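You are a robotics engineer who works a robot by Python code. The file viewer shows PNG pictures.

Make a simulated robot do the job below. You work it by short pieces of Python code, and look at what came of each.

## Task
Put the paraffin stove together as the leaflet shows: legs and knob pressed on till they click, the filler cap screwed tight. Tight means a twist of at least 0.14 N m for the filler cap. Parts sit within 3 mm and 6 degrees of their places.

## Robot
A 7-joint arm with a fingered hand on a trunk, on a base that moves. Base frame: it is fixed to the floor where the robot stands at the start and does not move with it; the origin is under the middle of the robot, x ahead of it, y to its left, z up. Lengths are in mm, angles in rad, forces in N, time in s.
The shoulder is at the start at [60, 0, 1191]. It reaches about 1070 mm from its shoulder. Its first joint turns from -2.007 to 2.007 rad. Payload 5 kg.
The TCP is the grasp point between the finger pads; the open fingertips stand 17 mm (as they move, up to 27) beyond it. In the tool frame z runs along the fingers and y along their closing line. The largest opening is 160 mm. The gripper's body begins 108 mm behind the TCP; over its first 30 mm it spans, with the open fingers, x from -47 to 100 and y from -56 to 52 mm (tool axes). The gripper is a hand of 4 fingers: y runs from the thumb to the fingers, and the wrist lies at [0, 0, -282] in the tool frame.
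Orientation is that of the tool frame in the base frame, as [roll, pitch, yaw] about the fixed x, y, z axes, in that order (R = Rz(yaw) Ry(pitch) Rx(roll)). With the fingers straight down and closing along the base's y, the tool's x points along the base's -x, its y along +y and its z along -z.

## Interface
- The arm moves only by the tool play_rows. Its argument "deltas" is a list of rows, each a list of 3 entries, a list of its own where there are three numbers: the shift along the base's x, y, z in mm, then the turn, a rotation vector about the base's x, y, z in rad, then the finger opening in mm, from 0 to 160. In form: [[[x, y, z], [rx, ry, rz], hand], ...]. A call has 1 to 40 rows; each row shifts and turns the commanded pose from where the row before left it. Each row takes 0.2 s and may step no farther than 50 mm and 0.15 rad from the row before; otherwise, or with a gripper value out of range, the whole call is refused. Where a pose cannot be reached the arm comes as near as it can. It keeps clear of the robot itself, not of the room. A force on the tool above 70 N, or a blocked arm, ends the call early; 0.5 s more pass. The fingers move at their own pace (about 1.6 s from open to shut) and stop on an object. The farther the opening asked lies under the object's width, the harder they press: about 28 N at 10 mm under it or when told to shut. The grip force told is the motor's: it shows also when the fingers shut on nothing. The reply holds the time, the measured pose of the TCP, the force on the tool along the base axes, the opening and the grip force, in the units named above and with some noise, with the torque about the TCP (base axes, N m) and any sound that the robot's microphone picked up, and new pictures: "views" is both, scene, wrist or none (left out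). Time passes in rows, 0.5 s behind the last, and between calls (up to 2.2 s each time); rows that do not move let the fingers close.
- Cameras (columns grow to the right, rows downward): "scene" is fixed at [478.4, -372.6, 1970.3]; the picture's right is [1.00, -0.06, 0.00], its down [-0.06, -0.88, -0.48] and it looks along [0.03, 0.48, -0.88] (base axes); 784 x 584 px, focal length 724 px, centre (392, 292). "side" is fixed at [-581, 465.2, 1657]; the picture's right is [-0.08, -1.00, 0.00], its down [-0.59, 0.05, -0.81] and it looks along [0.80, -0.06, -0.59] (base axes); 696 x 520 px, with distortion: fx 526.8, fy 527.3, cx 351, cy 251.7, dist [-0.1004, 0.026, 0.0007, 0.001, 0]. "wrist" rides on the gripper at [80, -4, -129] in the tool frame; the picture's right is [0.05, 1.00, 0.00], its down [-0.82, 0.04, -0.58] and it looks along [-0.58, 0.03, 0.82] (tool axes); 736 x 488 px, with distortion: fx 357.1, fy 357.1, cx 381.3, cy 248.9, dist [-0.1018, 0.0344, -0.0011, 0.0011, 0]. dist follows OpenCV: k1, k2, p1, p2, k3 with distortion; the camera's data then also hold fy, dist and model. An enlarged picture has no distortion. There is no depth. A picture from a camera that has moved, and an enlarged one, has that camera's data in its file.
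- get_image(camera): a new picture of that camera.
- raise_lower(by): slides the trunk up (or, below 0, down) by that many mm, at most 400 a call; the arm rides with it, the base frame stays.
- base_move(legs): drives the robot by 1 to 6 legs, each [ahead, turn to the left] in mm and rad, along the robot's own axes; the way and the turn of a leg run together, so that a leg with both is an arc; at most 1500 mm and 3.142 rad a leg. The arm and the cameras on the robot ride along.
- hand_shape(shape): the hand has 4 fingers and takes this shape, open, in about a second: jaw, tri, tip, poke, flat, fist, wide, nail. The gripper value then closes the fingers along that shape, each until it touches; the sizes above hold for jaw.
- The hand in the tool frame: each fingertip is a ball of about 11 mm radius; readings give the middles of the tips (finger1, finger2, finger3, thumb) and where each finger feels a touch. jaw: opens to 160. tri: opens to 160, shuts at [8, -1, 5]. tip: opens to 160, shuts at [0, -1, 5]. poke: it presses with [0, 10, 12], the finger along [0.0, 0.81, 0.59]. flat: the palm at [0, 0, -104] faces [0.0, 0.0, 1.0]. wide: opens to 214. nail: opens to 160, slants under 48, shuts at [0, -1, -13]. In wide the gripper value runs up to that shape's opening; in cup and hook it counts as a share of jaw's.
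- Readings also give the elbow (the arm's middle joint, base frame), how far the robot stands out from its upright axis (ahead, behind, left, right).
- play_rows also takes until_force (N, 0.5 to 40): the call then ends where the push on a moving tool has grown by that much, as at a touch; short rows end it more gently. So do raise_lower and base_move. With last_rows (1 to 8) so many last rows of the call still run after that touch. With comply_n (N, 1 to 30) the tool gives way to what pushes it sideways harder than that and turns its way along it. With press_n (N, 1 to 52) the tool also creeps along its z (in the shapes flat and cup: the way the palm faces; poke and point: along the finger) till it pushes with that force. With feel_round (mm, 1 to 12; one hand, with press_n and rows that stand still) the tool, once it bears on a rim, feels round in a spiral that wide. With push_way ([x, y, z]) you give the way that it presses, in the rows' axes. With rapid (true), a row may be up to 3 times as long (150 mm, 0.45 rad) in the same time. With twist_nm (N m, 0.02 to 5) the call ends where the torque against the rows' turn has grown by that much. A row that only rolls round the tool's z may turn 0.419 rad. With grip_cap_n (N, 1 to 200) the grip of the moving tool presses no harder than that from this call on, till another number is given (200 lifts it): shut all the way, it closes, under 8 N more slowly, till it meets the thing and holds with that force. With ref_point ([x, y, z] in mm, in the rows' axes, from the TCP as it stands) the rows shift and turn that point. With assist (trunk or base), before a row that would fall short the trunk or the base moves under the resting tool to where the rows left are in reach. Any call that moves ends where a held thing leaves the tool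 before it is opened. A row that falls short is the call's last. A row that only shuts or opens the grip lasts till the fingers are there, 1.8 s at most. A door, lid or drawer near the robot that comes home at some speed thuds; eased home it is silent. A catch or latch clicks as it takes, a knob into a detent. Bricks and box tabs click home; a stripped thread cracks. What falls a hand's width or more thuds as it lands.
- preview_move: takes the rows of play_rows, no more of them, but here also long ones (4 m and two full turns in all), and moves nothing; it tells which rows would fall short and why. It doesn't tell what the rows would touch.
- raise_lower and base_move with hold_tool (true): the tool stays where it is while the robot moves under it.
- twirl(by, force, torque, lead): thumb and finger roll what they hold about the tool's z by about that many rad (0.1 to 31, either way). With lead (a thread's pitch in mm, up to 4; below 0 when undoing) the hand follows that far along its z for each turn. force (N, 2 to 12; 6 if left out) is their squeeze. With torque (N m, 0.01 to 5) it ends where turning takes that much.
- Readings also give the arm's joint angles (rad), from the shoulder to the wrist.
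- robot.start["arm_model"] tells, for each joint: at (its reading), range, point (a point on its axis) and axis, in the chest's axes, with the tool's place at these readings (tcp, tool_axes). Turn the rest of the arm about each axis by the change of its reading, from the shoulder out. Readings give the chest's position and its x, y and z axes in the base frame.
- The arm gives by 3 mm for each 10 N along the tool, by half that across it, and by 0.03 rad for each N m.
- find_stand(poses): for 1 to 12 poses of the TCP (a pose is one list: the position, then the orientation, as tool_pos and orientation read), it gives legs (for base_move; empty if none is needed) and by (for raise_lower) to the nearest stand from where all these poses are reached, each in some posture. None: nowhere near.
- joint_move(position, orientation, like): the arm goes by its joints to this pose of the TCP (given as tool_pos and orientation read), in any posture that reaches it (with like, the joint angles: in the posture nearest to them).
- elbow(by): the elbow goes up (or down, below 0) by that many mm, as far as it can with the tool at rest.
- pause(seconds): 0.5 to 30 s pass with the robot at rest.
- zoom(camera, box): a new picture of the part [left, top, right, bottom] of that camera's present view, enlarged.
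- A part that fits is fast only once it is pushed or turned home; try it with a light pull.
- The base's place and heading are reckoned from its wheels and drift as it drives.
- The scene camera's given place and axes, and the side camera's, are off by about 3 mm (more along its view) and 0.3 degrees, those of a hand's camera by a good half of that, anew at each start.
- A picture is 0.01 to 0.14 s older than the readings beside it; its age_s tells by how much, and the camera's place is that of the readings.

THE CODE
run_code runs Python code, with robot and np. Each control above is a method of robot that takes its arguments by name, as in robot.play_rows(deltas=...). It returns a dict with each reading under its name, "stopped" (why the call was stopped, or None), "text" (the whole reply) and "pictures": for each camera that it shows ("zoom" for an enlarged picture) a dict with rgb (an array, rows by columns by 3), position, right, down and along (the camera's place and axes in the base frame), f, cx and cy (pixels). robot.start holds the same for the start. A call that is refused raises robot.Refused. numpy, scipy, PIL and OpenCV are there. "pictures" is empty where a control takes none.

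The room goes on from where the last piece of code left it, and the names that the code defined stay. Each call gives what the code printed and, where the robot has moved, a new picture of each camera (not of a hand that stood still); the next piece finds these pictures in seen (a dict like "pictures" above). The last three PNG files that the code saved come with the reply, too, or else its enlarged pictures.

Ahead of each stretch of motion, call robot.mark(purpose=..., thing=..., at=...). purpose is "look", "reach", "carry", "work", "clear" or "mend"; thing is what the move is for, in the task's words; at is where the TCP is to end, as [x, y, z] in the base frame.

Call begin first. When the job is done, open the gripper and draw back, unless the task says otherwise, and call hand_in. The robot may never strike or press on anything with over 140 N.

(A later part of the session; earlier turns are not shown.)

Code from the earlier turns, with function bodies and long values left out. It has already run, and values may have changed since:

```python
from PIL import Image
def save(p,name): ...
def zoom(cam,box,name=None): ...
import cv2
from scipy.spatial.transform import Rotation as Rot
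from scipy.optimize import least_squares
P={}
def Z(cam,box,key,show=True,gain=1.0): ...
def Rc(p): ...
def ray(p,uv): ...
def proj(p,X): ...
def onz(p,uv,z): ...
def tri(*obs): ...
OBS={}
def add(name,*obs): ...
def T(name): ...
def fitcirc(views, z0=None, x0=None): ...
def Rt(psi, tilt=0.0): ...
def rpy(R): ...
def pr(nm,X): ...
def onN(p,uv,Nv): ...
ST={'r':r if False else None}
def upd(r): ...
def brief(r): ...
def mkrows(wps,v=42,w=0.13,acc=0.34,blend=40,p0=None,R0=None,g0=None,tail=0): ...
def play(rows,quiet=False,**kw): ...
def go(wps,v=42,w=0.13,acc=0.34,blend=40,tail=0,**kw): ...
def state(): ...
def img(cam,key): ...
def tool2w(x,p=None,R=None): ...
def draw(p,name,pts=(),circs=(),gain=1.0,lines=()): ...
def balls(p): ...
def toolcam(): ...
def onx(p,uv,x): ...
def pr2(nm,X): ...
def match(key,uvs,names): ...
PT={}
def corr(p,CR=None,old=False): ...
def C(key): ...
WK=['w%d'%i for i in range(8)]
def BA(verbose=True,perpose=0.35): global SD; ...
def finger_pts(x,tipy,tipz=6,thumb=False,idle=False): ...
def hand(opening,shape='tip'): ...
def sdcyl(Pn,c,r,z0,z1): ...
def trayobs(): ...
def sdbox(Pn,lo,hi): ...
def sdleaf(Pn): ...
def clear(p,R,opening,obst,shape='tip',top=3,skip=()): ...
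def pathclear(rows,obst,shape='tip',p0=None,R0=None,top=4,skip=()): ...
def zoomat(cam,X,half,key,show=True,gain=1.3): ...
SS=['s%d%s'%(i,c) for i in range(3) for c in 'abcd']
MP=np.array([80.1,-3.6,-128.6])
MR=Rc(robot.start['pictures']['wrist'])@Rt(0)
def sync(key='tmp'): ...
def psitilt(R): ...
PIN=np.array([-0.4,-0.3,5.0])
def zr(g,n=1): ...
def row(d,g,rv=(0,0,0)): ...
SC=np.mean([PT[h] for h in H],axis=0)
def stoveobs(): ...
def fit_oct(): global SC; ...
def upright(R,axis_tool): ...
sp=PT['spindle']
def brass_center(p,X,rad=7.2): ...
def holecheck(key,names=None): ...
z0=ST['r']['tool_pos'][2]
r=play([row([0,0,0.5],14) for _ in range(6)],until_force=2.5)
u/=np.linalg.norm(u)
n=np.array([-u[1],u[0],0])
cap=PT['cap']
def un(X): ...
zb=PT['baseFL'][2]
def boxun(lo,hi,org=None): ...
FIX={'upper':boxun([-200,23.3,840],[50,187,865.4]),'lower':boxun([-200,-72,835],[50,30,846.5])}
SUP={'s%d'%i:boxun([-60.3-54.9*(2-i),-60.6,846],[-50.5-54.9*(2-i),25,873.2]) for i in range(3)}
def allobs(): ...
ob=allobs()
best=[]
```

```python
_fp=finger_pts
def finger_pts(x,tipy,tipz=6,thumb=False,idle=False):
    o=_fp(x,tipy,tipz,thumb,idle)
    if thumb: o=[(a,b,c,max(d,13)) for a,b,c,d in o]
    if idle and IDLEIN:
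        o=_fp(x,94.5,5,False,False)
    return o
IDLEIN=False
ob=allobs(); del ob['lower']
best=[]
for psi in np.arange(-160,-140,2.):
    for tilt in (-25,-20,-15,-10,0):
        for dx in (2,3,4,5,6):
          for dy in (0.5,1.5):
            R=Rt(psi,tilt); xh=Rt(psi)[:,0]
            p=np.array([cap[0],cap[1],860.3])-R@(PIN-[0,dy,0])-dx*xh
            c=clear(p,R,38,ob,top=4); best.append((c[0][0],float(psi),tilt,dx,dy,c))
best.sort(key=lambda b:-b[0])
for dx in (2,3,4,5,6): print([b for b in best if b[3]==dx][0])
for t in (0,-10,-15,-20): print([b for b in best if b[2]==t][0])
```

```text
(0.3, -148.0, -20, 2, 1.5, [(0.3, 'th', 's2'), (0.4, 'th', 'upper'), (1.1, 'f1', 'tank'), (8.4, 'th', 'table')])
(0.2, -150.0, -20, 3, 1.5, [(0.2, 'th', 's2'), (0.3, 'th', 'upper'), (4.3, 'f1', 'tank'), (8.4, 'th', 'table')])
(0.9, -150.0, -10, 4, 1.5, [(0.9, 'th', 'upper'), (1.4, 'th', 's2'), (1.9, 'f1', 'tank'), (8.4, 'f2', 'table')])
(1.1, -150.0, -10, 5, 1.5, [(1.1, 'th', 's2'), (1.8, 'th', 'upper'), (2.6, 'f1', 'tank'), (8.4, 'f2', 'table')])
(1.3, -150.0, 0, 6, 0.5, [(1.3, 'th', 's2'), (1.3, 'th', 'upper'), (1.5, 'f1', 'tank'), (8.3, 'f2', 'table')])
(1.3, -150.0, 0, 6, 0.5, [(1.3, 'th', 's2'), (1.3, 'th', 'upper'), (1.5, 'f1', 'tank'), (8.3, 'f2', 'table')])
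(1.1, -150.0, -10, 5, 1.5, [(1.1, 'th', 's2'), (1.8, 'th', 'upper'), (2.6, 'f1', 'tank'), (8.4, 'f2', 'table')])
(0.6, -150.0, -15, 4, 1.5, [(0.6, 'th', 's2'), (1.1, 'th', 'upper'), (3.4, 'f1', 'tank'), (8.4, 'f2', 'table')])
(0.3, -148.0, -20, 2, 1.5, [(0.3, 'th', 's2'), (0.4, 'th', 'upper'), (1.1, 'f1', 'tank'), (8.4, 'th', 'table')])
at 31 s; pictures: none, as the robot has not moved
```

```python
robot.mark(purpose='clear',thing='knob',at=[733.,-109.,1015.])
r=play(zr(39,1),quiet=True)
sync(); ST['p']=(ST['p']+np.array(r['tool_pos']))/2
Rc_=Rt(-150,-10); xh=Rt(-150)[:,0]
pc=np.array([cap[0],cap[1],860.3])-Rc_@(PIN-[0,1.5,0])-4.5*xh
p0=ST['p'].copy()
rows=mkrows([(p0+[0,0,85],ST['R'],39),(pc+[25,-25,150],Rc_,38),(pc+[0,0,62],Rc_,38)],blend=60)
ob=allobs(); print(len(rows),pathclear(rows[1:],ob,p0=p0+rows[0][0]))
r=play(rows[:0]+rows) if False else None
robot.mark(purpose='reach',thing='filler cap',at=[float(x) for x in pc])
r=play(rows); print(sync()[0]-pc)
zoomat('wrist',cap,150,'w9a',gain=1.4)
q=zoomat('side',cap+[30,-30,40],60,'d9',show=False); c=C('d9'); draw(c,'b.png',circs=balls(c),gain=1.4)
```

```text
18 [(13.0, 0, 'f2', 'spindle'), (14.5, 0, 'th', 'spindle'), (22.3, 1, 'f2', 'plate'), (22.3, 16, 'f1', 'neck')]
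t 36.0 pos [476.9, 126.3, 944.5] psi -150.2 z [ 0.15  0.08 -0.99] F [0.3, -0.6, 0.6] M [-0.02, 0.01, 0.01] w 38.5 ff 0.1 stop None
    fingertips: [[29.8, 123.0, -15.6], [-0.3, 29.9, 6.2], [-30.3, 123.9, -14.7], [0.3, -32.6, 3.8]]
    joint angles: [0.131, 0.168, -0.106, 2.56, 0.04, 0.284, 1.339]
    out of reach, approached as far as the arm can: row 17 (row 17: joint 4 at its end (1 is at the shoulder); short by 11.0 mm and 0.0 rad)
    joints allow a turn about the tool's z of: [3.142, -5.411]
    stops so far: 1
[ 4.99 -0.87 78.46]
at 36 s; pictures: scene, wrist, side, w9a.png, b.png
```

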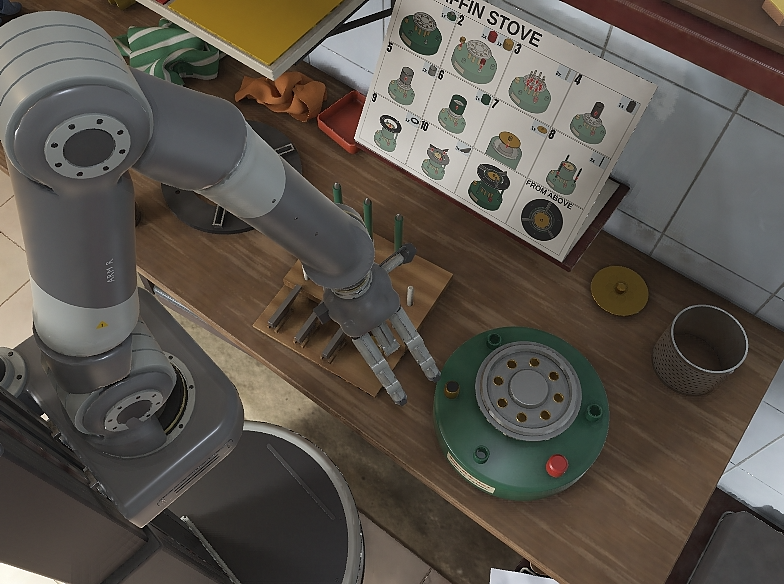

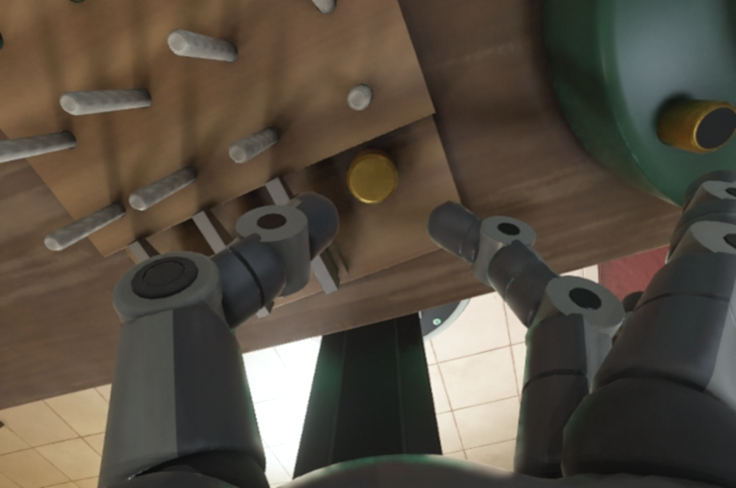

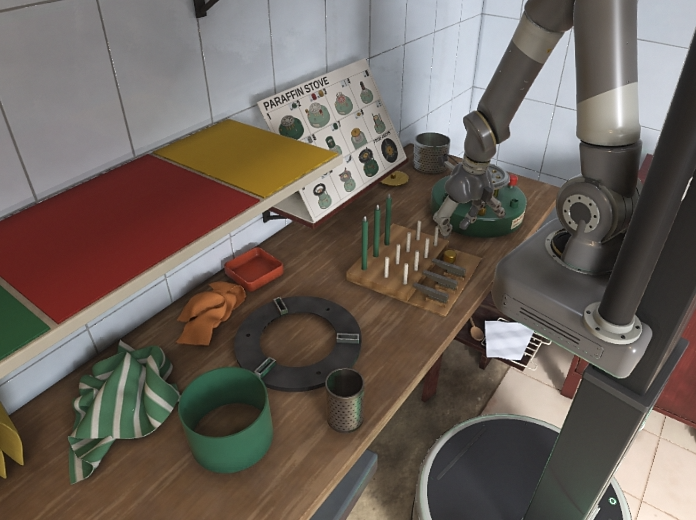

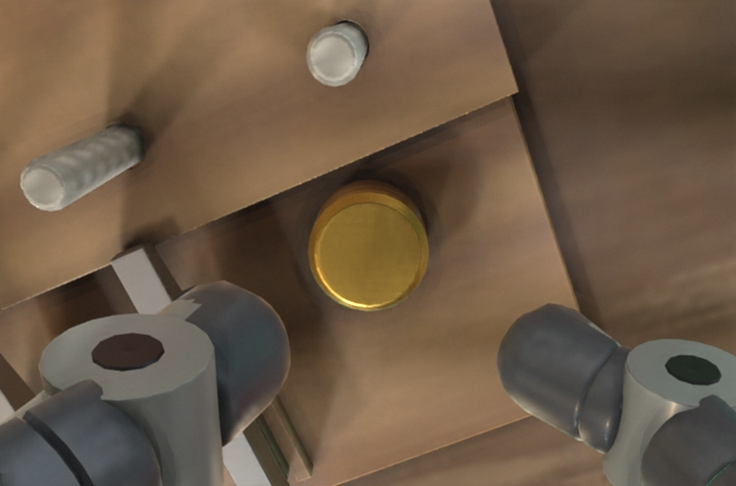

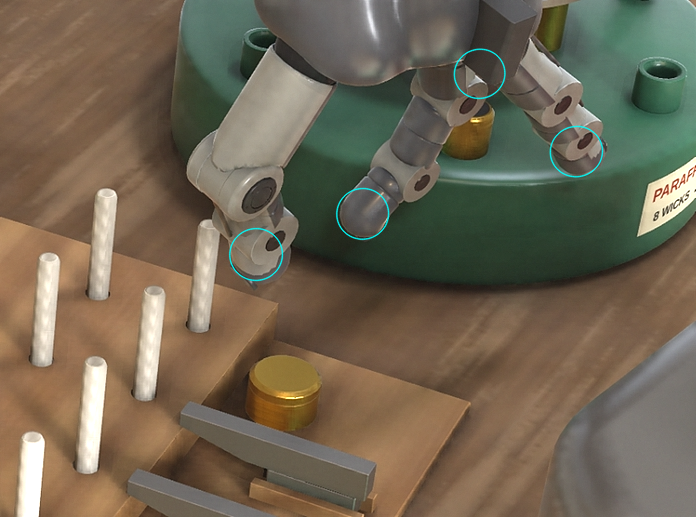

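```python
Z('wrist',[480,0,736,170],'w9b',gain=1.5)
match('w9a',[(367,256)],['cap']); match('w9a',[(333,57),(42,187)],WK); match('w9a',[(111,262),(141,248)],SS)
Z('wrist',[30,10,400,255],'w9c',gain=1.5)
add('stepR',('w9a',(518,92)),('d9',(277,303)))
add('baseFR',('d9',(471,402)))
import inspect
src=None
def BA2():
    BA(perpose=0.9)
```

```text
w9a cap (367, 256) [ 3.  -6.1]
w9a w7 (333, 57) [ 3.3 -4.1]
w9a w6 (42, 187) [ 3.7 -3.7]
w9a s2a (111, 262) [ 2.  -5.2]
w9a s2b (141, 248) [ 5.6 -4.8]
at 36 s; pictures: w9b.png, w9c.png
```

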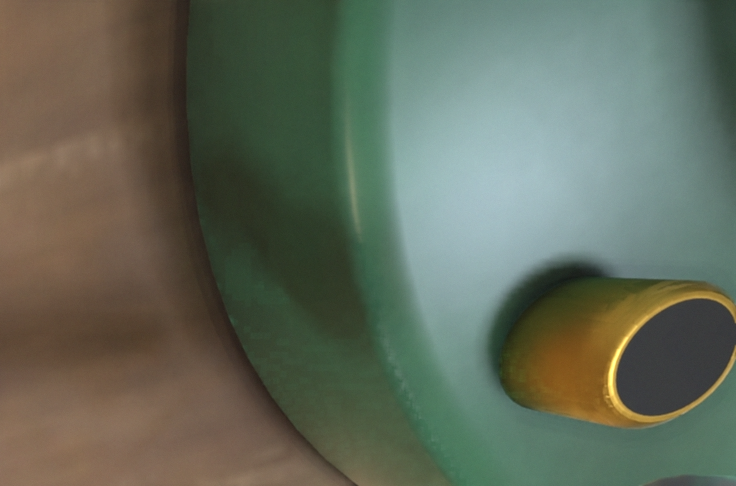

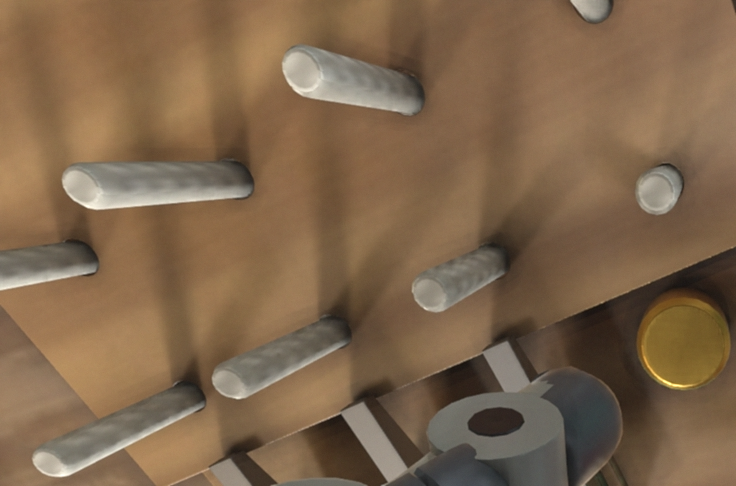

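```python
match('w9c',[(300,72),(80,188),(656,190),(427,294),(228,384),(48,463)],WK)
match('w9b',[(676,355)],['neck'])
BA(perpose=0.9); fit_oct()
print(P['w9a']['dpose']*[1,1,1,1e3,1e3,1e3])
for nm in ['cap','neck','stepR','w7','w0']: print(nm,PT[nm],SD[nm])
cap=PT['cap']
for nm in ['stepR','s2a','s2b','trayB']: print(nm,un(PT[nm]))
print('stove',un(SC))
for uv in [(188,100),(205,240),(260,375),(350,480)]:
    X=onz(C('w9b'),uv,842.5); print('tank r',np.hypot(*(X-SC)[:2]))
def truepose(key):
    p=dict(P[key]); M=Rc(p); pos=np.array(p['position'],float)
    if 'dpose' in p: pos=pos+p['dpose'][:3]; M=M@Rot.from_rotvec(p['dpose'][3:]).as_matrix().T
    R=M.T@MR; return pos-R@MP,R
print(truepose('w9a')[0],ST['p'],ST['r']['tool_pos'])
print('base plate', [tri((C('w9a'),(512,98)),(C('d9'),(277,341)))])
```

```text
w9c w2 (300, 72) [ 5.2 -3.9]
w9c w1 (80, 188) [ 4.8 -3. ]
w9c w7 (656, 190) [ 2.5 -1.3]
w9c w6 (427, 294) [ 4.8 -3.6]
w9c w5 (228, 384) [ 3.5 -2.9]
w9c w4 (48, 463) [ 4.1 -1.7]
w9b neck (676, 355) [-4.1 -0.2]
scene [-0.7   0.14  0.03  0.51 -1.77  0.06] sd [2.1  1.97 2.11 1.59 1.77 1.61]
side [-3.95 -0.75  2.84  4.09 -0.14  1.27] sd [2.35 2.17 2.5  1.38 1.67 1.46]
wrist [-0.43 -0.23 -0.04  0.03 -1.75 -0.59] sd [0.54 0.85 1.4  1.47 1.32 1.55]
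drift [ 1.07  0.45 -3.45]
rms {'d6': 0.7, 'd9': 0.5, 'dA': 0.7, 'dC': 0.4, 'dE': 0.5, 'dF': 0.4, 'dG': 0.4, 'sA': 0.8, 'sB': 1.2, 'sC': 0.9, 'sD': 0.5, 'sE': 0.6, 'sF': 0.3, 'sG': 0.3, 'w0z': 1.3, 'w1z': 0.7, 'w2a': 0.7, 'w2b': 0.7, 'w3a': 0.3, 'w3b': 0.5, 'w3c': 0.2, 'w6a': 0.4, 'w6b': 0.5, 'w9a': 0.7, 'w9b': 0.4, 'w9c': 0.7}
oct [700.91  -0.96 964.83] 44.99699243459084 159.21099671440066 0.12809729557486804
[ 0.34 -0.09 -0.78  0.3  -0.1  -0.27]
cap [475.13 132.84 864.95] [0.56 0.55 1.8 ]
neck [594.03  24.76 926.26] [0.59 0.59 1.73]
stepR [528.92 123.67 866.13] [0.56 0.57 1.87]
w7 [515.15 163.91 920.88] [0.52 0.53 1.71]
w0 [396.43 308.14 920.89] [0.66 0.71 1.71]
stepR [ 49.28  23.42 866.13]
s2a [-59.99  25.2  873.02]
s2b [-50.66  25.22 873.06]
trayB [ 50.27 187.68 865.15]
stove [261.66  20.31 964.83]
tank r 134.00332714763084
tank r 134.17058036730796
tank r 134.09678647051936
tank r 134.85246372737905
[477.78 127.91 942.95] [477.44 127.94 943.75] [476.9, 126.3, 944.5]
base plate [(array([527.29, 121.37, 845.77]), [0.74, 0.74])]
at 36 s; pictures: none, as the robot has not moved
```

```python
ST['p'],ST['R']=truepose('w9a')
print(robot.preview_move(deltas=zr(38))['text']); print(np.round([tool2w(t) for t in ST['r']['fingertips']],1))
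FIX={'upper':boxun([-200,23.4,840],[50,187,865.5]),'lower':boxun([-200,-72,835],[50,30,845.5])}
SUP={'s%d'%i:boxun([-60.3-54.9*(2-i),-60.6,846],[-50.5-54.9*(2-i),25.2,873.1]) for i in range(3)}
ob=allobs(); ob['tank']=(SC,134.7,840,905); del ob['lower']
best=[]
for psi in np.arange(-154,-144,1.):
    for tilt in (-4,):
        for dx in (4,5,6):
          for dy in (0,0.5,1,1.5):
            R=Rt(psi,tilt); xh=Rt(psi)[:,0]
            p=np.array([cap[0],cap[1],860.3])-R@(PIN-[0,dy,0])-dx*xh
            c=clear(p,R,38,ob,top=4); best.append((c[0][0],float(psi),tilt,dx,dy,c))
best.sort(key=lambda b:-b[0])
for dx in (4,5,6): print([b for b in best if b[3]==dx][0])
_,psi,tilt,dx,dy,_=[b for b in best if b[3]==5][0]
Rc_=Rt(psi,tilt); pc=np.array([cap[0],cap[1],860.3])-Rc_@(PIN-[0,dy,0])-dx*Rt(psi)[:,0]
rows=mkrows([(pc+[0,0,46],Rc_,38)],v=20,acc=0.5)
rows2=mkrows([(pc,Rc_,38)],v=10,acc=0.5,p0=pc+[0,0,46],R0=Rc_)
print(pathclear(rows+rows2,ob)); print(robot.preview_move(deltas=rows+rows2)['text'])
```

```text
every row is in reach
fingertips at the last pose, as now bent (base frame): [[563.0, 31.0, 963.0], [494.0, 99.0, 937.0], [512.0, 1.0, 953.0], [463.0, 153.0, 939.0]]
[[562.2  34.5 963.2]
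 [493.3 102.4 936.8]
 [511.4   4.3 952.2]
 [462.4 156.6 939.3]]
(0.7, -149.0, -4, 4, 0.5, [(0.7, 'th', 'upper'), (0.9, 'f1', 'tank'), (1.3, 'th', 's2'), (8.3, 'f2', 'table')])
(1.4, -150.0, -4, 5, 1.5, [(1.4, 'th', 'upper'), (2.0, 'th', 's2'), (2.1, 'f1', 'tank'), (8.3, 'f2', 'table')])
(1.7, -151.0, -4, 6, 1.5, [(1.7, 'th', 's2'), (1.7, 'th', 'upper'), (4.1, 'f1', 'tank'), (8.3, 'f2', 'table')])
[(1.4, 10, 'th', 'upper'), (2.0, 10, 'th', 's2'), (2.1, 7, 'f1', 'tank'), (8.3, 10, 'f2', 'table')]
every row is in reach
fingertips at the last pose, as now bent (base frame): [[559.0, 33.0, 882.0], [487.0, 100.0, 859.0], [507.0, 3.0, 878.0], [456.0, 154.0, 861.0]]
at 36 s; pictures: scene, wrist, side
```

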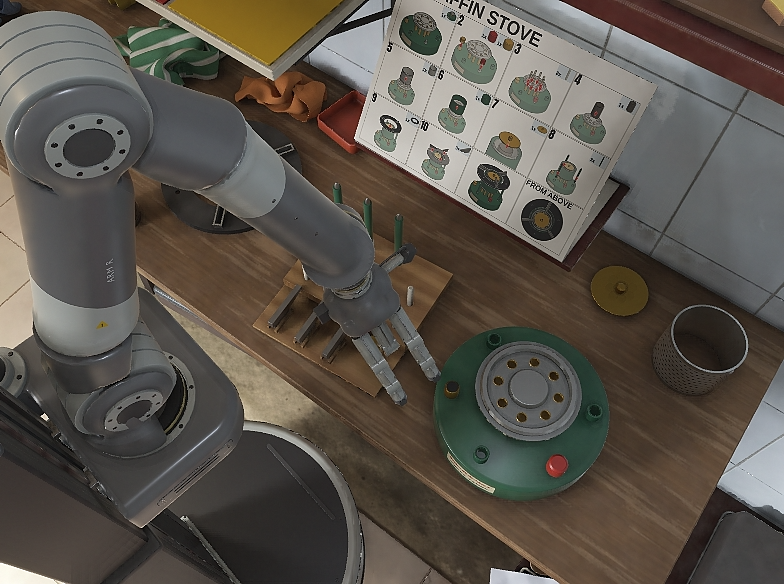

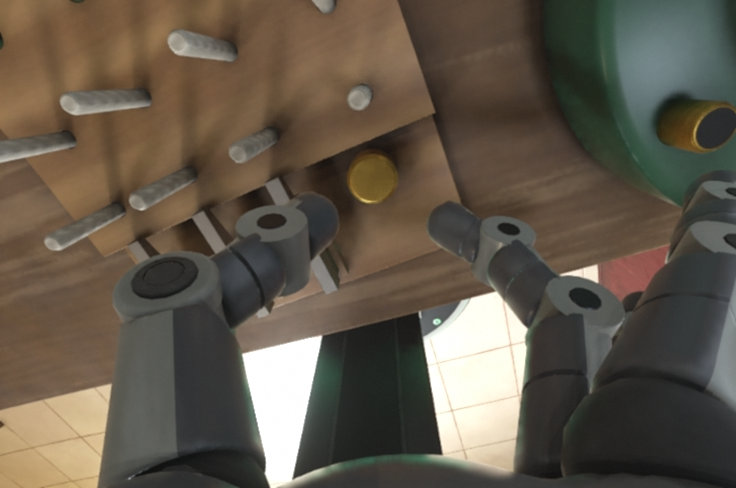

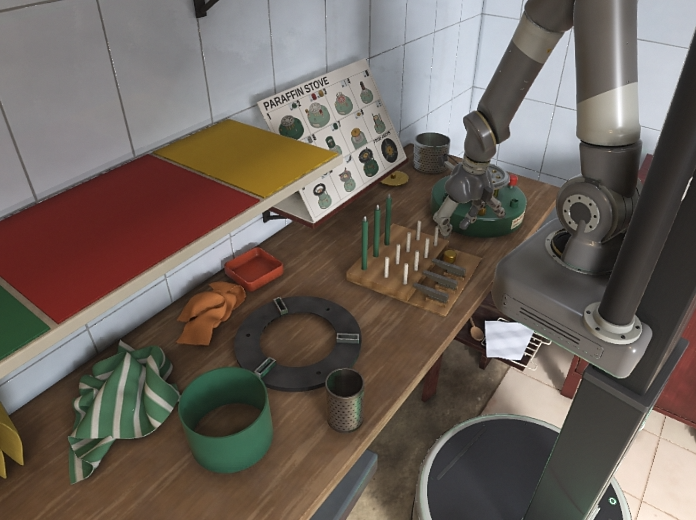

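```python
def ortho(c,X,half,res=0.1,e1=(1,0,0),e2=(0,1,0)):
    m=int(half/res); g=np.arange(-m,m+1)*res; A,B=np.meshgrid(g,g)
    Pn=np.array(X)+A.reshape(-1,1)*np.array(e1)+B.reshape(-1,1)*np.array(e2); uv=(proj(c,Pn)-0.5).reshape(len(g),len(g),2).astype(np.float32)
    im=np.asarray(c['rgb']).astype(np.float32); Hh,Wd=im.shape[:2]
    ok=(uv[...,0]>1)&(uv[...,0]<Wd-2)&(uv[...,1]>1)&(uv[...,1]<Hh-2)
    return cv2.remap(im,uv[...,0],uv[...,1],cv2.INTER_CUBIC,borderMode=cv2.BORDER_REPLICATE),ok
def findcirc(c,X,radii,rng=3.5,res=0.1,blur=0.22):
    radii=np.atleast_1d(radii); rm=radii.max()+1; im,ok=ortho(c,X,rm+rng,res)
    im=cv2.GaussianBlur(np.sqrt(np.maximum(im,0)),(0,0),blur/res)
    gx=cv2.Sobel(im,cv2.CV_32F,1,0)/(8*res);gy=cv2.Sobel(im,cv2.CV_32F,0,1)/(8*res)
    a=(gx*gx-gy*gy).sum(2);b=(2*gx*gy).sum(2);m=np.sqrt(a*a+b*b); wgt=ok/(np.sqrt(m*(m+1.5))+1e-6)
    a=(a*wgt).astype(np.float32);b=(b*wgt).astype(np.float32)
    k_=int(rm/res); g=np.arange(-k_,k_+1)*res; A,B=np.meshgrid(g,g); rr=np.hypot(A,B); th=np.arctan2(B,A)
    ring=sum(np.exp(-0.5*((rr-r_)/0.18)**2) for r_ in radii); ring/=ring.sum()
    S=cv2.matchTemplate(a,(ring*np.cos(2*th)).astype(np.float32),cv2.TM_CCORR)+cv2.matchTemplate(b,(ring*np.sin(2*th)).astype(np.float32),cv2.TM_CCORR)
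    j,i=np.unravel_index(S.argmax(),S.shape); c0_=(S.shape[0]-1)/2
    return np.array([(i-c0_)*res,(j-c0_)*res,0]),float(S.max())
for key,nm,rs in [('w9c','w7',np.arange(2.6,5,0.2)),('w9c','w2',np.arange(2.6,5,0.2)),('w9a','cap',np.arange(13,16.5,0.25)),('w6b','H3',np.arange(4.5,8.2,0.25)),('w6b','sockC',np.arange(7,12,0.25))]:
    print(nm,[(round(float(r_),2),round(findcirc(C(key),PT[nm],r_,rng=1.5)[1],2)) for r_ in rs])
r=play(rows); print(sync()[0]-pc)
```

```text
w7 [(2.6, 0.4), (2.8, 0.44), (3.0, 0.44), (3.2, 0.52), (3.4, 0.57), (3.6, 0.61), (3.8, 0.66), (4.0, 0.7), (4.2, 0.75), (4.4, 0.76), (4.6, 0.82), (4.8, 0.82)]
w2 [(2.6, 0.43), (2.8, 0.48), (3.0, 0.51), (3.2, 0.64), (3.4, 0.7), (3.6, 0.69), (3.8, 0.7), (4.0, 0.66), (4.2, 0.69), (4.4, 0.66), (4.6, 0.62), (4.8, 0.57)]
cap [(13.0, 0.5), (13.25, 0.63), (13.5, 0.7), (13.75, 0.73), (14.0, 0.72), (14.25, 0.71), (14.5, 0.69), (14.75, 0.68), (15.0, 0.75), (15.25, 0.78), (15.5, 0.83), (15.75, 0.86), (16.0, 0.82), (16.25, 0.68)]
H3 [(4.5, 0.6), (4.75, 0.67), (5.0, 0.78), (5.25, 0.83), (5.5, 0.82), (5.75, 0.79), (6.0, 0.73), (6.25, 0.75), (6.5, 0.77), (6.75, 0.77), (7.0, 0.81), (7.25, 0.79), (7.5, 0.84), (7.75, 0.9), (8.0, 0.86)]
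sockC [(7.0, 0.8), (7.25, 0.73), (7.5, 0.64), (7.75, 0.63), (8.0, 0.59), (8.25, 0.63), (8.5, 0.64), (8.75, 0.57), (9.0, 0.68), (9.25, 0.68), (9.5, 0.55), (9.75, 0.53), (10.0, 0.61), (10.25, 0.63), (10.5, 0.54), (10.75, 0.52), (11.0, 0.68), (11.25, 0.7), (11.5, 0.55), (11.75, 0.44)]
t 37.1 pos [471.2, 128.2, 911.6] psi -150.3 z [ 0.05  0.03 -1.  ] F [0.0, 1.1, -0.8] M [-0.04, 0.01, -0.02] w 38.5 ff 0.1 stop None
    fingertips: [[29.8, 123.0, -15.6], [-0.3, 29.9, 6.2], [-30.3, 123.9, -14.7], [0.3, -32.6, 3.8]]
    joint angles: [0.122, 0.298, -0.101, 2.499, 0.04, 0.326, 1.335]
    joints allow a turn about the tool's z of: [3.142, -5.411]
    stops so far: 1
[ 0.95 -0.04 45.84]
at 37 s; pictures: scene, wrist, side
```

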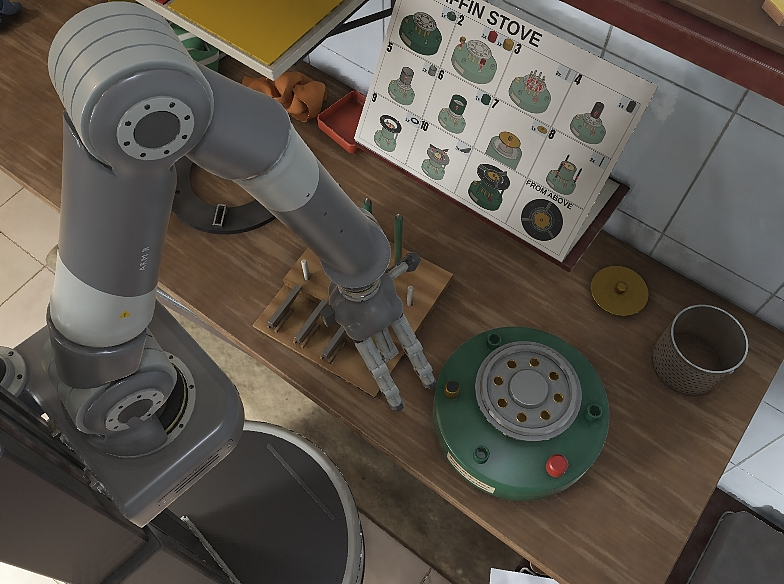

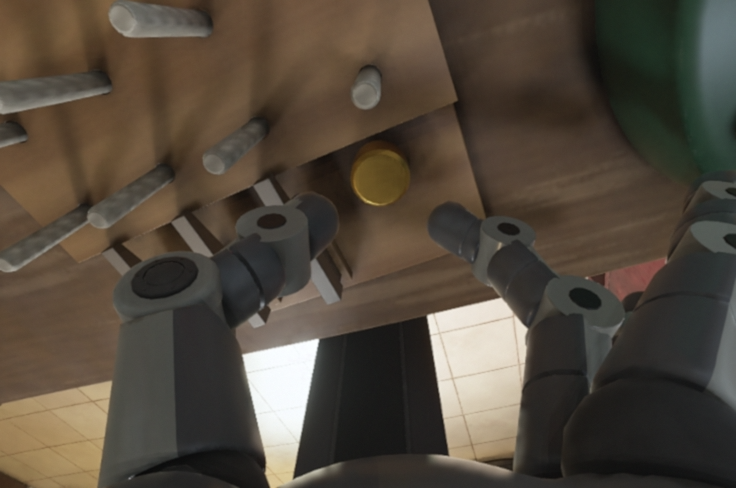

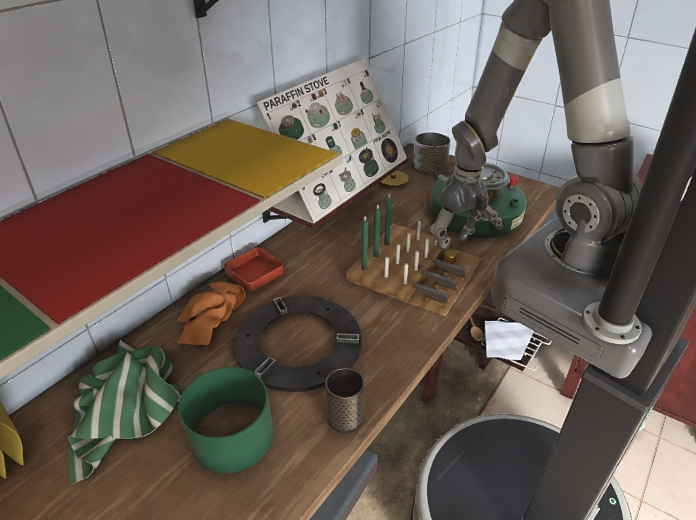

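```python
def tiny(): Image.fromarray(np.zeros((8,8,3),np.uint8)).save('t.png')
def occluded(c,X,opening,marg=3,shape='tip',extra=()):
    o=np.array(c['position']); d=X-o; L=np.linalg.norm(d); d=d/L
    S=np.concatenate([v for k_,v in hand(opening,shape).items() if k_ not in('cam','wrist','palm')]); Pn=ST['p']+S[:,:3]@ST['R'].T; rad=S[:,3]
    if len(extra): Pn=np.concatenate([Pn,np.array(extra)[:,:3]]); rad=np.concatenate([rad,np.array(extra)[:,3]])
    t=(Pn-o)@d; dist=np.linalg.norm(Pn-o-np.outer(t,d),axis=1)
    return bool(((dist<rad+marg*t/L)&(t<L)&(t>0)).any())
def locate(lms,shape='tip',extra=(),verbose=True,minscore=0.45,rng=3.5):
    sync('loc'); base=P['loc']; c=corr(base); obs=[]
    for nm,(X,radii) in lms.items():
        X=np.array(X,float); rm=np.max(radii)
        cc=(X-c['position'])@Rc(c).T
        if cc[2]<30 or abs(cc[0]/cc[2])>1.2 or abs(cc[1]/cc[2])>0.8: continue
        uv=proj(c,X); m=rm*357/np.linalg.norm(cc)*0.9
        if not(m<uv[0]<736-m and m<uv[1]<470-m) or occluded(c,X,ST['w'],marg=rm*0.8,shape=shape,extra=extra): continue
        half=max(61,(rm+6)*357/cc[2]*1.7); hh=half*488/736; cx=np.clip(uv[0],half,736-half);cy=np.clip(uv[1],hh,488-hh)
        p=Z('wrist',[cx-half,cy-hh,cx+half,cy+hh],'tmp',show=False); cz=corr(p)
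        d,s=findcirc(cz,X,radii,rng=rng)
        if s>minscore: obs.append((nm,X,ray(cz,proj(cz,X+d))[1],d,s))
    tiny()
    o0=np.array(c['position']); 
    def res(x):
        Rr=Rot.from_rotvec(x[3:]*1e-3).as_matrix(); out=[x[:3]/0.9,x[3:]/1.5]
        for nm,X,dr,d,s in obs:
            v=X-(o0+x[:3]); dd=Rr@dr; out.append((v-dd*(v@dd))/0.2)
        return np.concatenate(out)
    s=least_squares(res,np.zeros(6),loss='soft_l1',f_scale=1.5); x=s.x
    base['dpose']=x*[1,1,1,1e-3,1e-3,1e-3]; ST['dpose']=base['dpose']; ST['p'],ST['R']=truepose('loc')
    if verbose: print('locate',x.round(2),[(o[0],round(o[4],2),round(float(np.linalg.norm(s.fun[6+3*i:9+3*i])*0.2),2)) for i,o in enumerate(obs)])
    return len(obs)
def wickL(names): return {w:(PT[w]-[0,0,0.5],(3.4,4.5)) for w in names}
def holeL(idx=range(8)): return {'H%d'%i:(PT['H%d'%i],(7.75,)) for i in idx}
L=wickL(WK); L['cap']=(cap,(13.75,)); locate(L); print(ST['p']-pc, psitilt(ST['R']))
print(clear(ST['p']-[0,0,46],ST['R'],38,ob,top=4))
```

```text
locate [-0.71  0.9  -0.66  0.81 -0.26  1.81] [('w2', 0.58, 0.18), ('w5', 0.46, 0.11), ('w6', 0.52, 0.2), ('w7', 0.65, 0.13), ('cap', 0.77, 0.28)]
[ 0.34  0.86 45.13] (np.float64(-149.9786469504244), np.float64(-3.842810632440607), np.float64(-0.2260066053368542))
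[(0.4, 'th', 'upper'), (1.5, 'th', 's2'), (1.9, 'f1', 'tank'), (7.3, 'f2', 'table')]
at 37 s; pictures: t.png
```

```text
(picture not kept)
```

```python
rows=mkrows([(pc+[0,0,36],Rc_,38),(pc,Rc_,38)],v=6,acc=1,blend=3)
r=play(rows,until_force=4)
L=wickL(WK); L['cap']=(cap,(13.75,)); locate(L); print(ST['p']-pc, psitilt(ST['R']))
Z('wrist',[230,120,530,320],'w10',gain=1.5)
```

```text
t 39.1 pos [471.5, 124.4, 883.6] psi -150.1 z [ 0.07  0.03 -1.  ] F [-1.1, 1.0, 2.4] M [-0.22, -0.27, 0.03] w 38.5 ff 0.1 stop stopped in row 7: the force on the tool changed by as much as was asked; the commanded pose now lies on the row's line, as far along as the tool got
    fingertips: [[29.8, 125.1, -14.7], [-0.3, 29.9, 6.2], [-30.3, 123.9, -14.7], [0.3, -32.6, 3.8]]
    touch: [[37.1, 136.4, -12.4], -, -, -]
    joint angles: [0.134, 0.382, -0.086, 2.506, 0.091, 0.209, 1.344]
    joints allow a turn about the tool's z of: [2.967, -5.411]
    stops so far: 1
    stopped in row 7: the force on the tool changed by as much as was asked; the commanded pose now lies on the row's line, as far along as the tool got
locate [ 0.6   0.12 -1.97  0.22 -0.25  0.55] [('w5', 0.47, 0.19), ('w6', 0.53, 0.1), ('w7', 0.73, 0.26), ('cap', 0.75, 0.15)]
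[-0.06 -1.22 17.65] (np.float64(-150.0183204269276), np.float64(-4.337414898625036), np.float64(0.37384297367172264))
at 39 s; pictures: scene, wrist, side, t.png, w10.png
```

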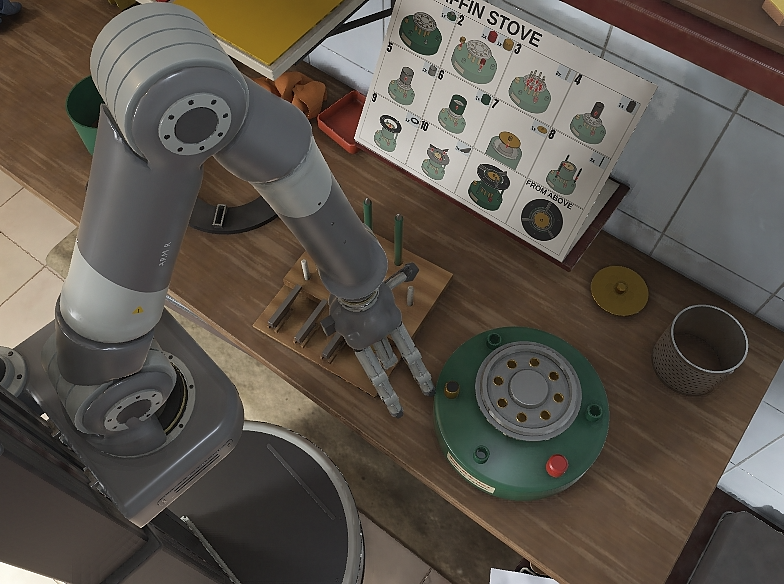

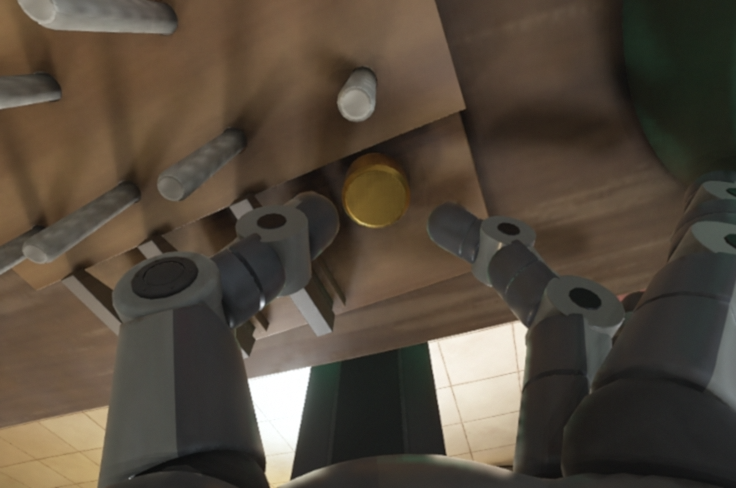

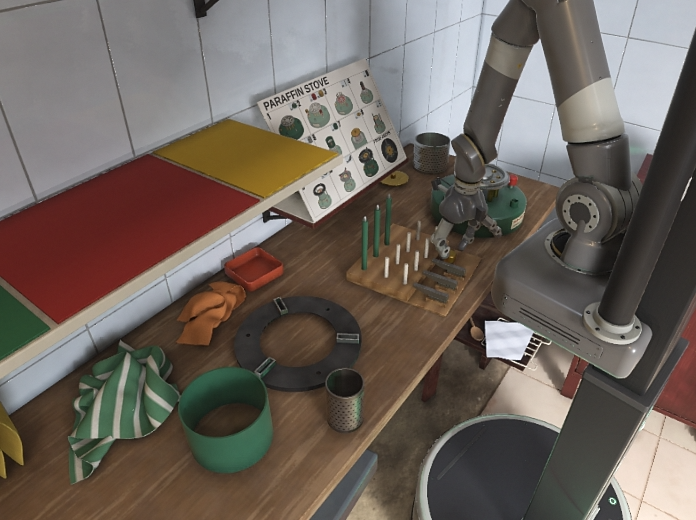

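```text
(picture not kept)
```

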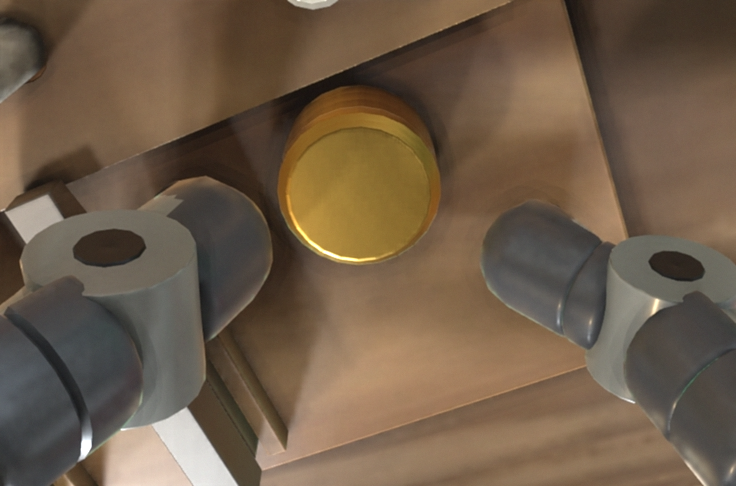

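```python
X=tool2w([37.1,136.4,-12.4]); print(X,np.hypot(*(X-SC)[:2]))
th=np.array([0.3,-32.6,3.8]); thw=pc+Rc_@th
Rc2=Rot.from_euler('z',-2.2,degrees=True).as_matrix()@Rc_; pc2=thw-Rc2@th
X=pc2+Rc2@[37.1,136.4,-12.4]; print(np.hypot(*(X-SC)[:2]),clear(pc2,Rc2,38,ob,top=3))
rows=mkrows([(pc2+[0,0,17],Rc2,38),(pc2,Rc2,38)],v=4,w=0.03,acc=1,blend=1)
r=play(rows,until_force=4)
L=wickL(WK); L['cap']=(cap,(13.75,)); locate(L); print(ST['p']-pc2, psitilt(ST['R']), 'cap in tool',ST['R'].T@(cap-ST['p']))
Z('wrist',[230,120,530,320],'w10',gain=1.5)
```

```text
[571.02  27.55 899.03] 132.97979056018855
137.05633763570884 [(1.3, 'th', 'upper'), (2.0, 'th', 's2'), (5.7, 'f1', 'tank')]
t 41.0 pos [470.9, 125.6, 867.3] psi -152.0 z [ 0.06  0.04 -1.  ] F [0.7, 0.1, 0.6] M [0.0, 0.02, -0.01] w 38.5 ff 0.0 stop None
    fingertips: [[29.7, 123.9, -14.0], [-0.3, 29.9, 6.2], [-30.3, 123.9, -14.7], [0.3, -32.6, 3.8]]
    joint angles: [0.173, 0.44, -0.049, 2.496, 0.138, 0.162, 1.349]
    joints allow a turn about the tool's z of: [2.967, -5.585]
    stops so far: 1
locate [-0.19  0.96 -0.28  1.67 -0.6   0.48] [('w6', 0.52, 0.3), ('w7', 0.74, 0.09), ('cap', 0.85, 0.44)]
[0.69 0.68 0.52] (np.float64(-151.92807314696006), np.float64(-3.918631665380877), np.float64(-0.191642760363725)) cap in tool [ 5.13 -1.68  1.25]
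at 41 s; pictures: scene, wrist, side, t.png, w10.png
```

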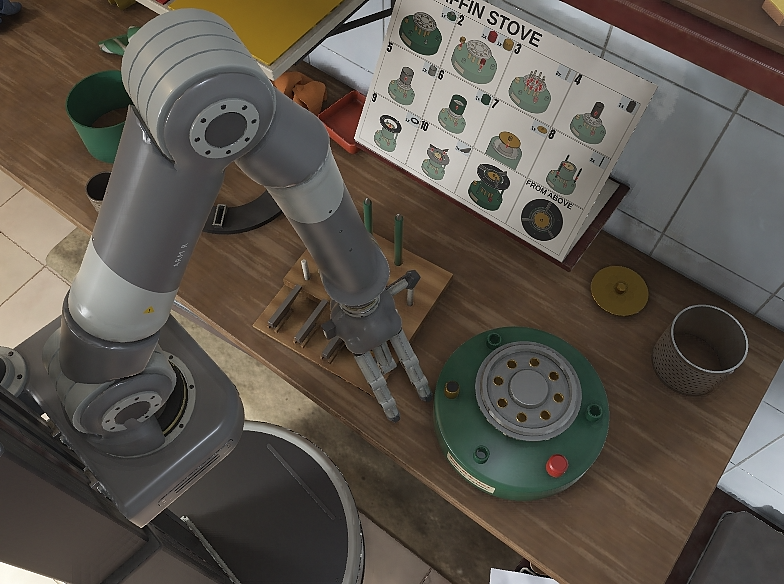

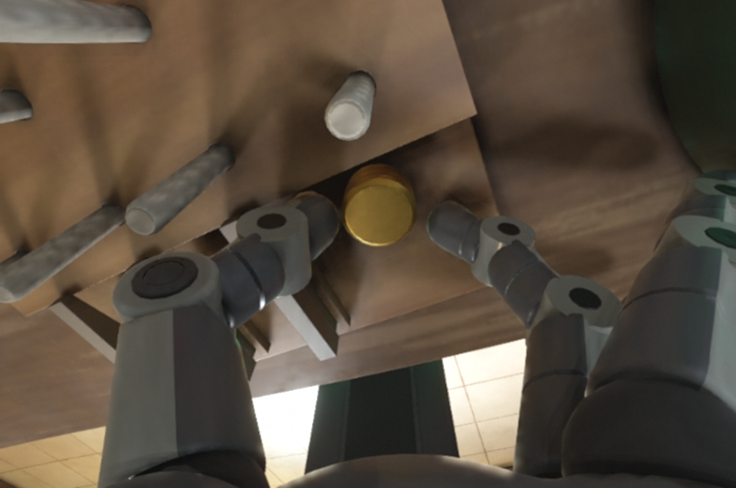

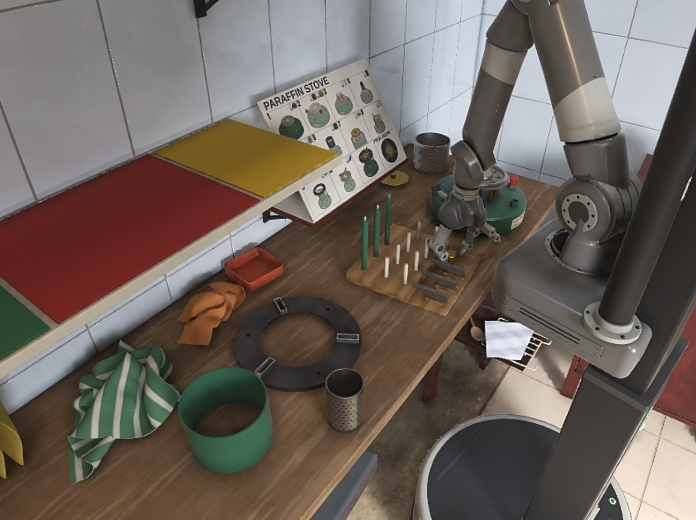

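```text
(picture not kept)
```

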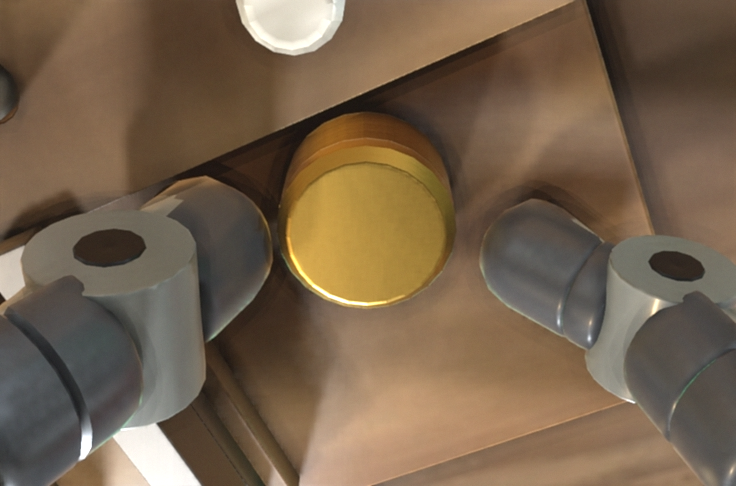

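```python
r=play([row(np.array([0,0,-2.2])+0.4*ST['R'][:,0],38)]+zr(38,1)+zr(20,2),grip_cap_n=14)
L=wickL(WK); locate(L); print('cap in tool',ST['R'].T@(cap-ST['p']))
Z('wrist',[300,150,470,263],'w10',show=False); c=corr(dict(P['w10'],dpose=ST['dpose'])); print(findcirc(c,cap,(13.75,)))
draw(c,'a.png',circs=[(cap,13.75),(cap-[0,0,2.25],16),(cap-[0,0,19.5],16)],gain=1.5)
```

```text
t 42.3 pos [470.8, 125.1, 865.4] psi -152.0 z [ 0.06  0.04 -1.  ] F [-0.4, 1.2, 2.3] M [0.05, 0.06, -0.01] w 27.1 ff 13.1 stop None
    mean force: [0.24, -0.27, 3.19]
    fingertips: [[29.7, 123.9, -14.0], [-0.4, 23.5, 5.8], [-30.3, 123.9, -14.7], [0.2, -27.2, 3.6]]
    touch: [-, [1.9, 16.1, 6.1], -, [-3.8, -23.2, 12.7]]
    joint angles: [0.176, 0.445, -0.047, 2.494, 0.14, 0.159, 1.347]
    joints allow a turn about the tool's z of: [2.967, -5.585]
    stops so far: 1
locate [-0.1   1.25  0.48  0.26  0.13 -0.  ] [('w6', 0.51, 0.04), ('w7', 0.74, 0.05)]
cap in tool [ 4.82 -2.68  0.52]
(array([ 1. , -2.7,  0. ]), 0.8337286710739136)
at 42 s; pictures: scene, wrist, side, t.png, a.png
```

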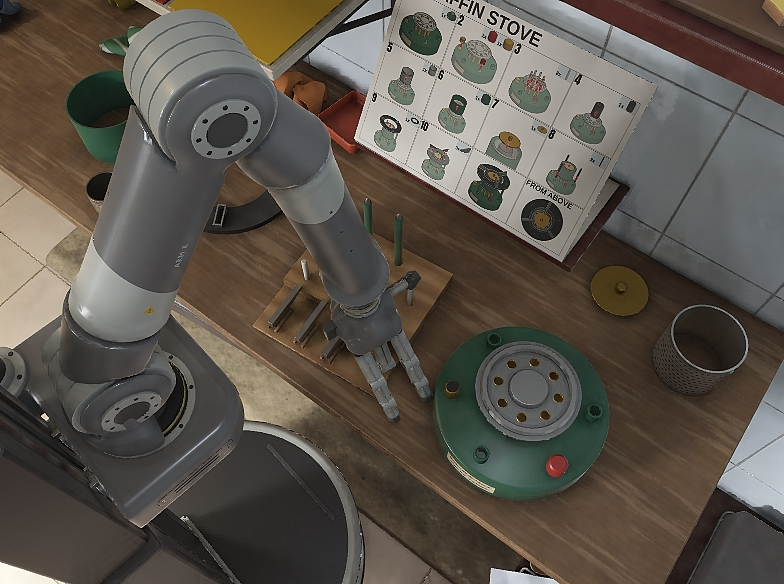

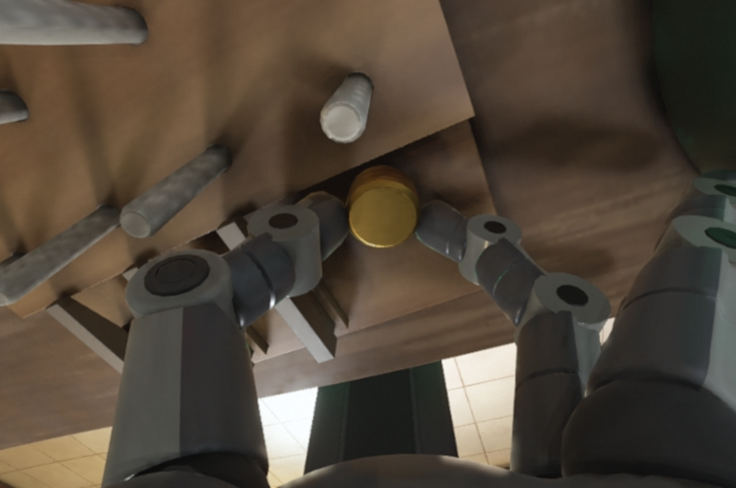

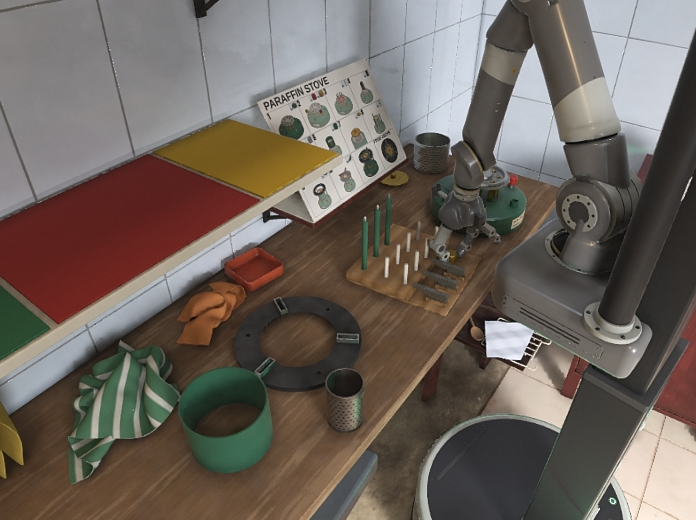

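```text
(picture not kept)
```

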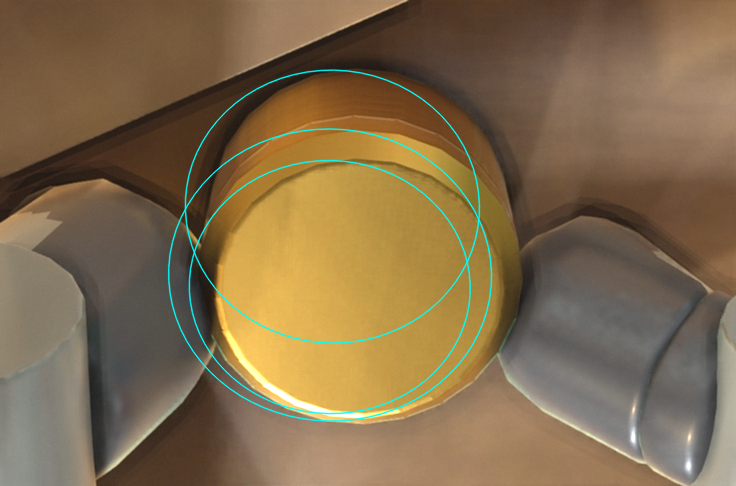

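```python
CT=ST['R'].T@(cap+[1.0,-2.7,0]-ST['p']); CA=ST['R'].T@np.array([0,0,1.]); print(CT)
nk=PT['neck']; PT['knobtop']=np.array([sp[0],sp[1],940.5])
so=stoveobs(); so['tank']=(SC,134.5,840,905); so['knob']=(sp,14,916,941); del so['neck']
for psi in range(-240,-175,6):
    o=[]
    for IDLEIN in (False,True):
        o.append(min(clear(np.array([nk[0],nk[1],z]),Rt(psi),40,{k_:v for k_,v in so.items() if k_!='tank'},top=1)[0] for z in (928,933,940,950)))
    print(psi,o)
IDLEIN=False
Rn=Rot.from_euler('z',-210+152,degrees=True).as_matrix()@ST['R']
ph=np.array([nk[0],nk[1],1000])-Rn@CT; p0=ST['p'].copy()
rows=mkrows([(p0+[0,0,62],ST['R']),(p0+[40,-30,120],Rot.from_euler('z',-15,degrees=True).as_matrix()@ST['R']),(ph,Rn)],v=30,blend=30)
ob2=allobs(); ob2['tank']=(SC,134.5,840,905); del ob2['lower']
print(len(rows),pathclear(rows,ob2,top=6)); print(robot.preview_move(deltas=rows)['text'])
```

```text
[4.43 0.17 0.49]
-240 [(-13.0, 'th', 'plate'), (-13.0, 'th', 'plate')]
-234 [(-7.6, 'th', 'plate'), (-7.6, 'th', 'plate')]
-228 [(-2.2, 'th', 'plate'), (-2.2, 'th', 'plate')]
-222 [(3.4, 'th', 'plate'), (3.4, 'th', 'plate')]
-216 [(8.9, 'th', 'plate'), (8.9, 'th', 'plate')]
-210 [(13.1, 'th', 'plate'), (13.1, 'th', 'plate')]
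-204 [(17.0, 'th', 'plate'), (17.0, 'th', 'plate')]
-198 [(20.7, 'th', 'plate'), (11.1, 'f1', 'sockA')]
-192 [(20.1, 'f1', 'sockA'), (1.0, 'f1', 'sockA')]
-186 [(12.9, 'f1', 'sockA'), (-8.0, 'f1', 'sockA')]
-180 [(9.2, 'f1', 'sockA'), (-10.0, 'f1', 'sockA')]
14 [(4.0, 0, 'f1', 'tank'), (4.6, 0, 'th', 'upper'), (9.4, 0, 'th', 's2'), (9.6, 0, 'f2', 'table'), (9.8, 0, 'th', 'table'), (12.2, 0, 'th', 'w6')]
every row is in reach
fingertips at the last pose, as now bent (base frame): [[552.0, -97.0, 1014.0], [578.0, 4.0, 993.0], [500.0, -67.0, 1011.0], [603.0, 48.0, 995.0]]
at 42 s; pictures: scene, wrist, side
```

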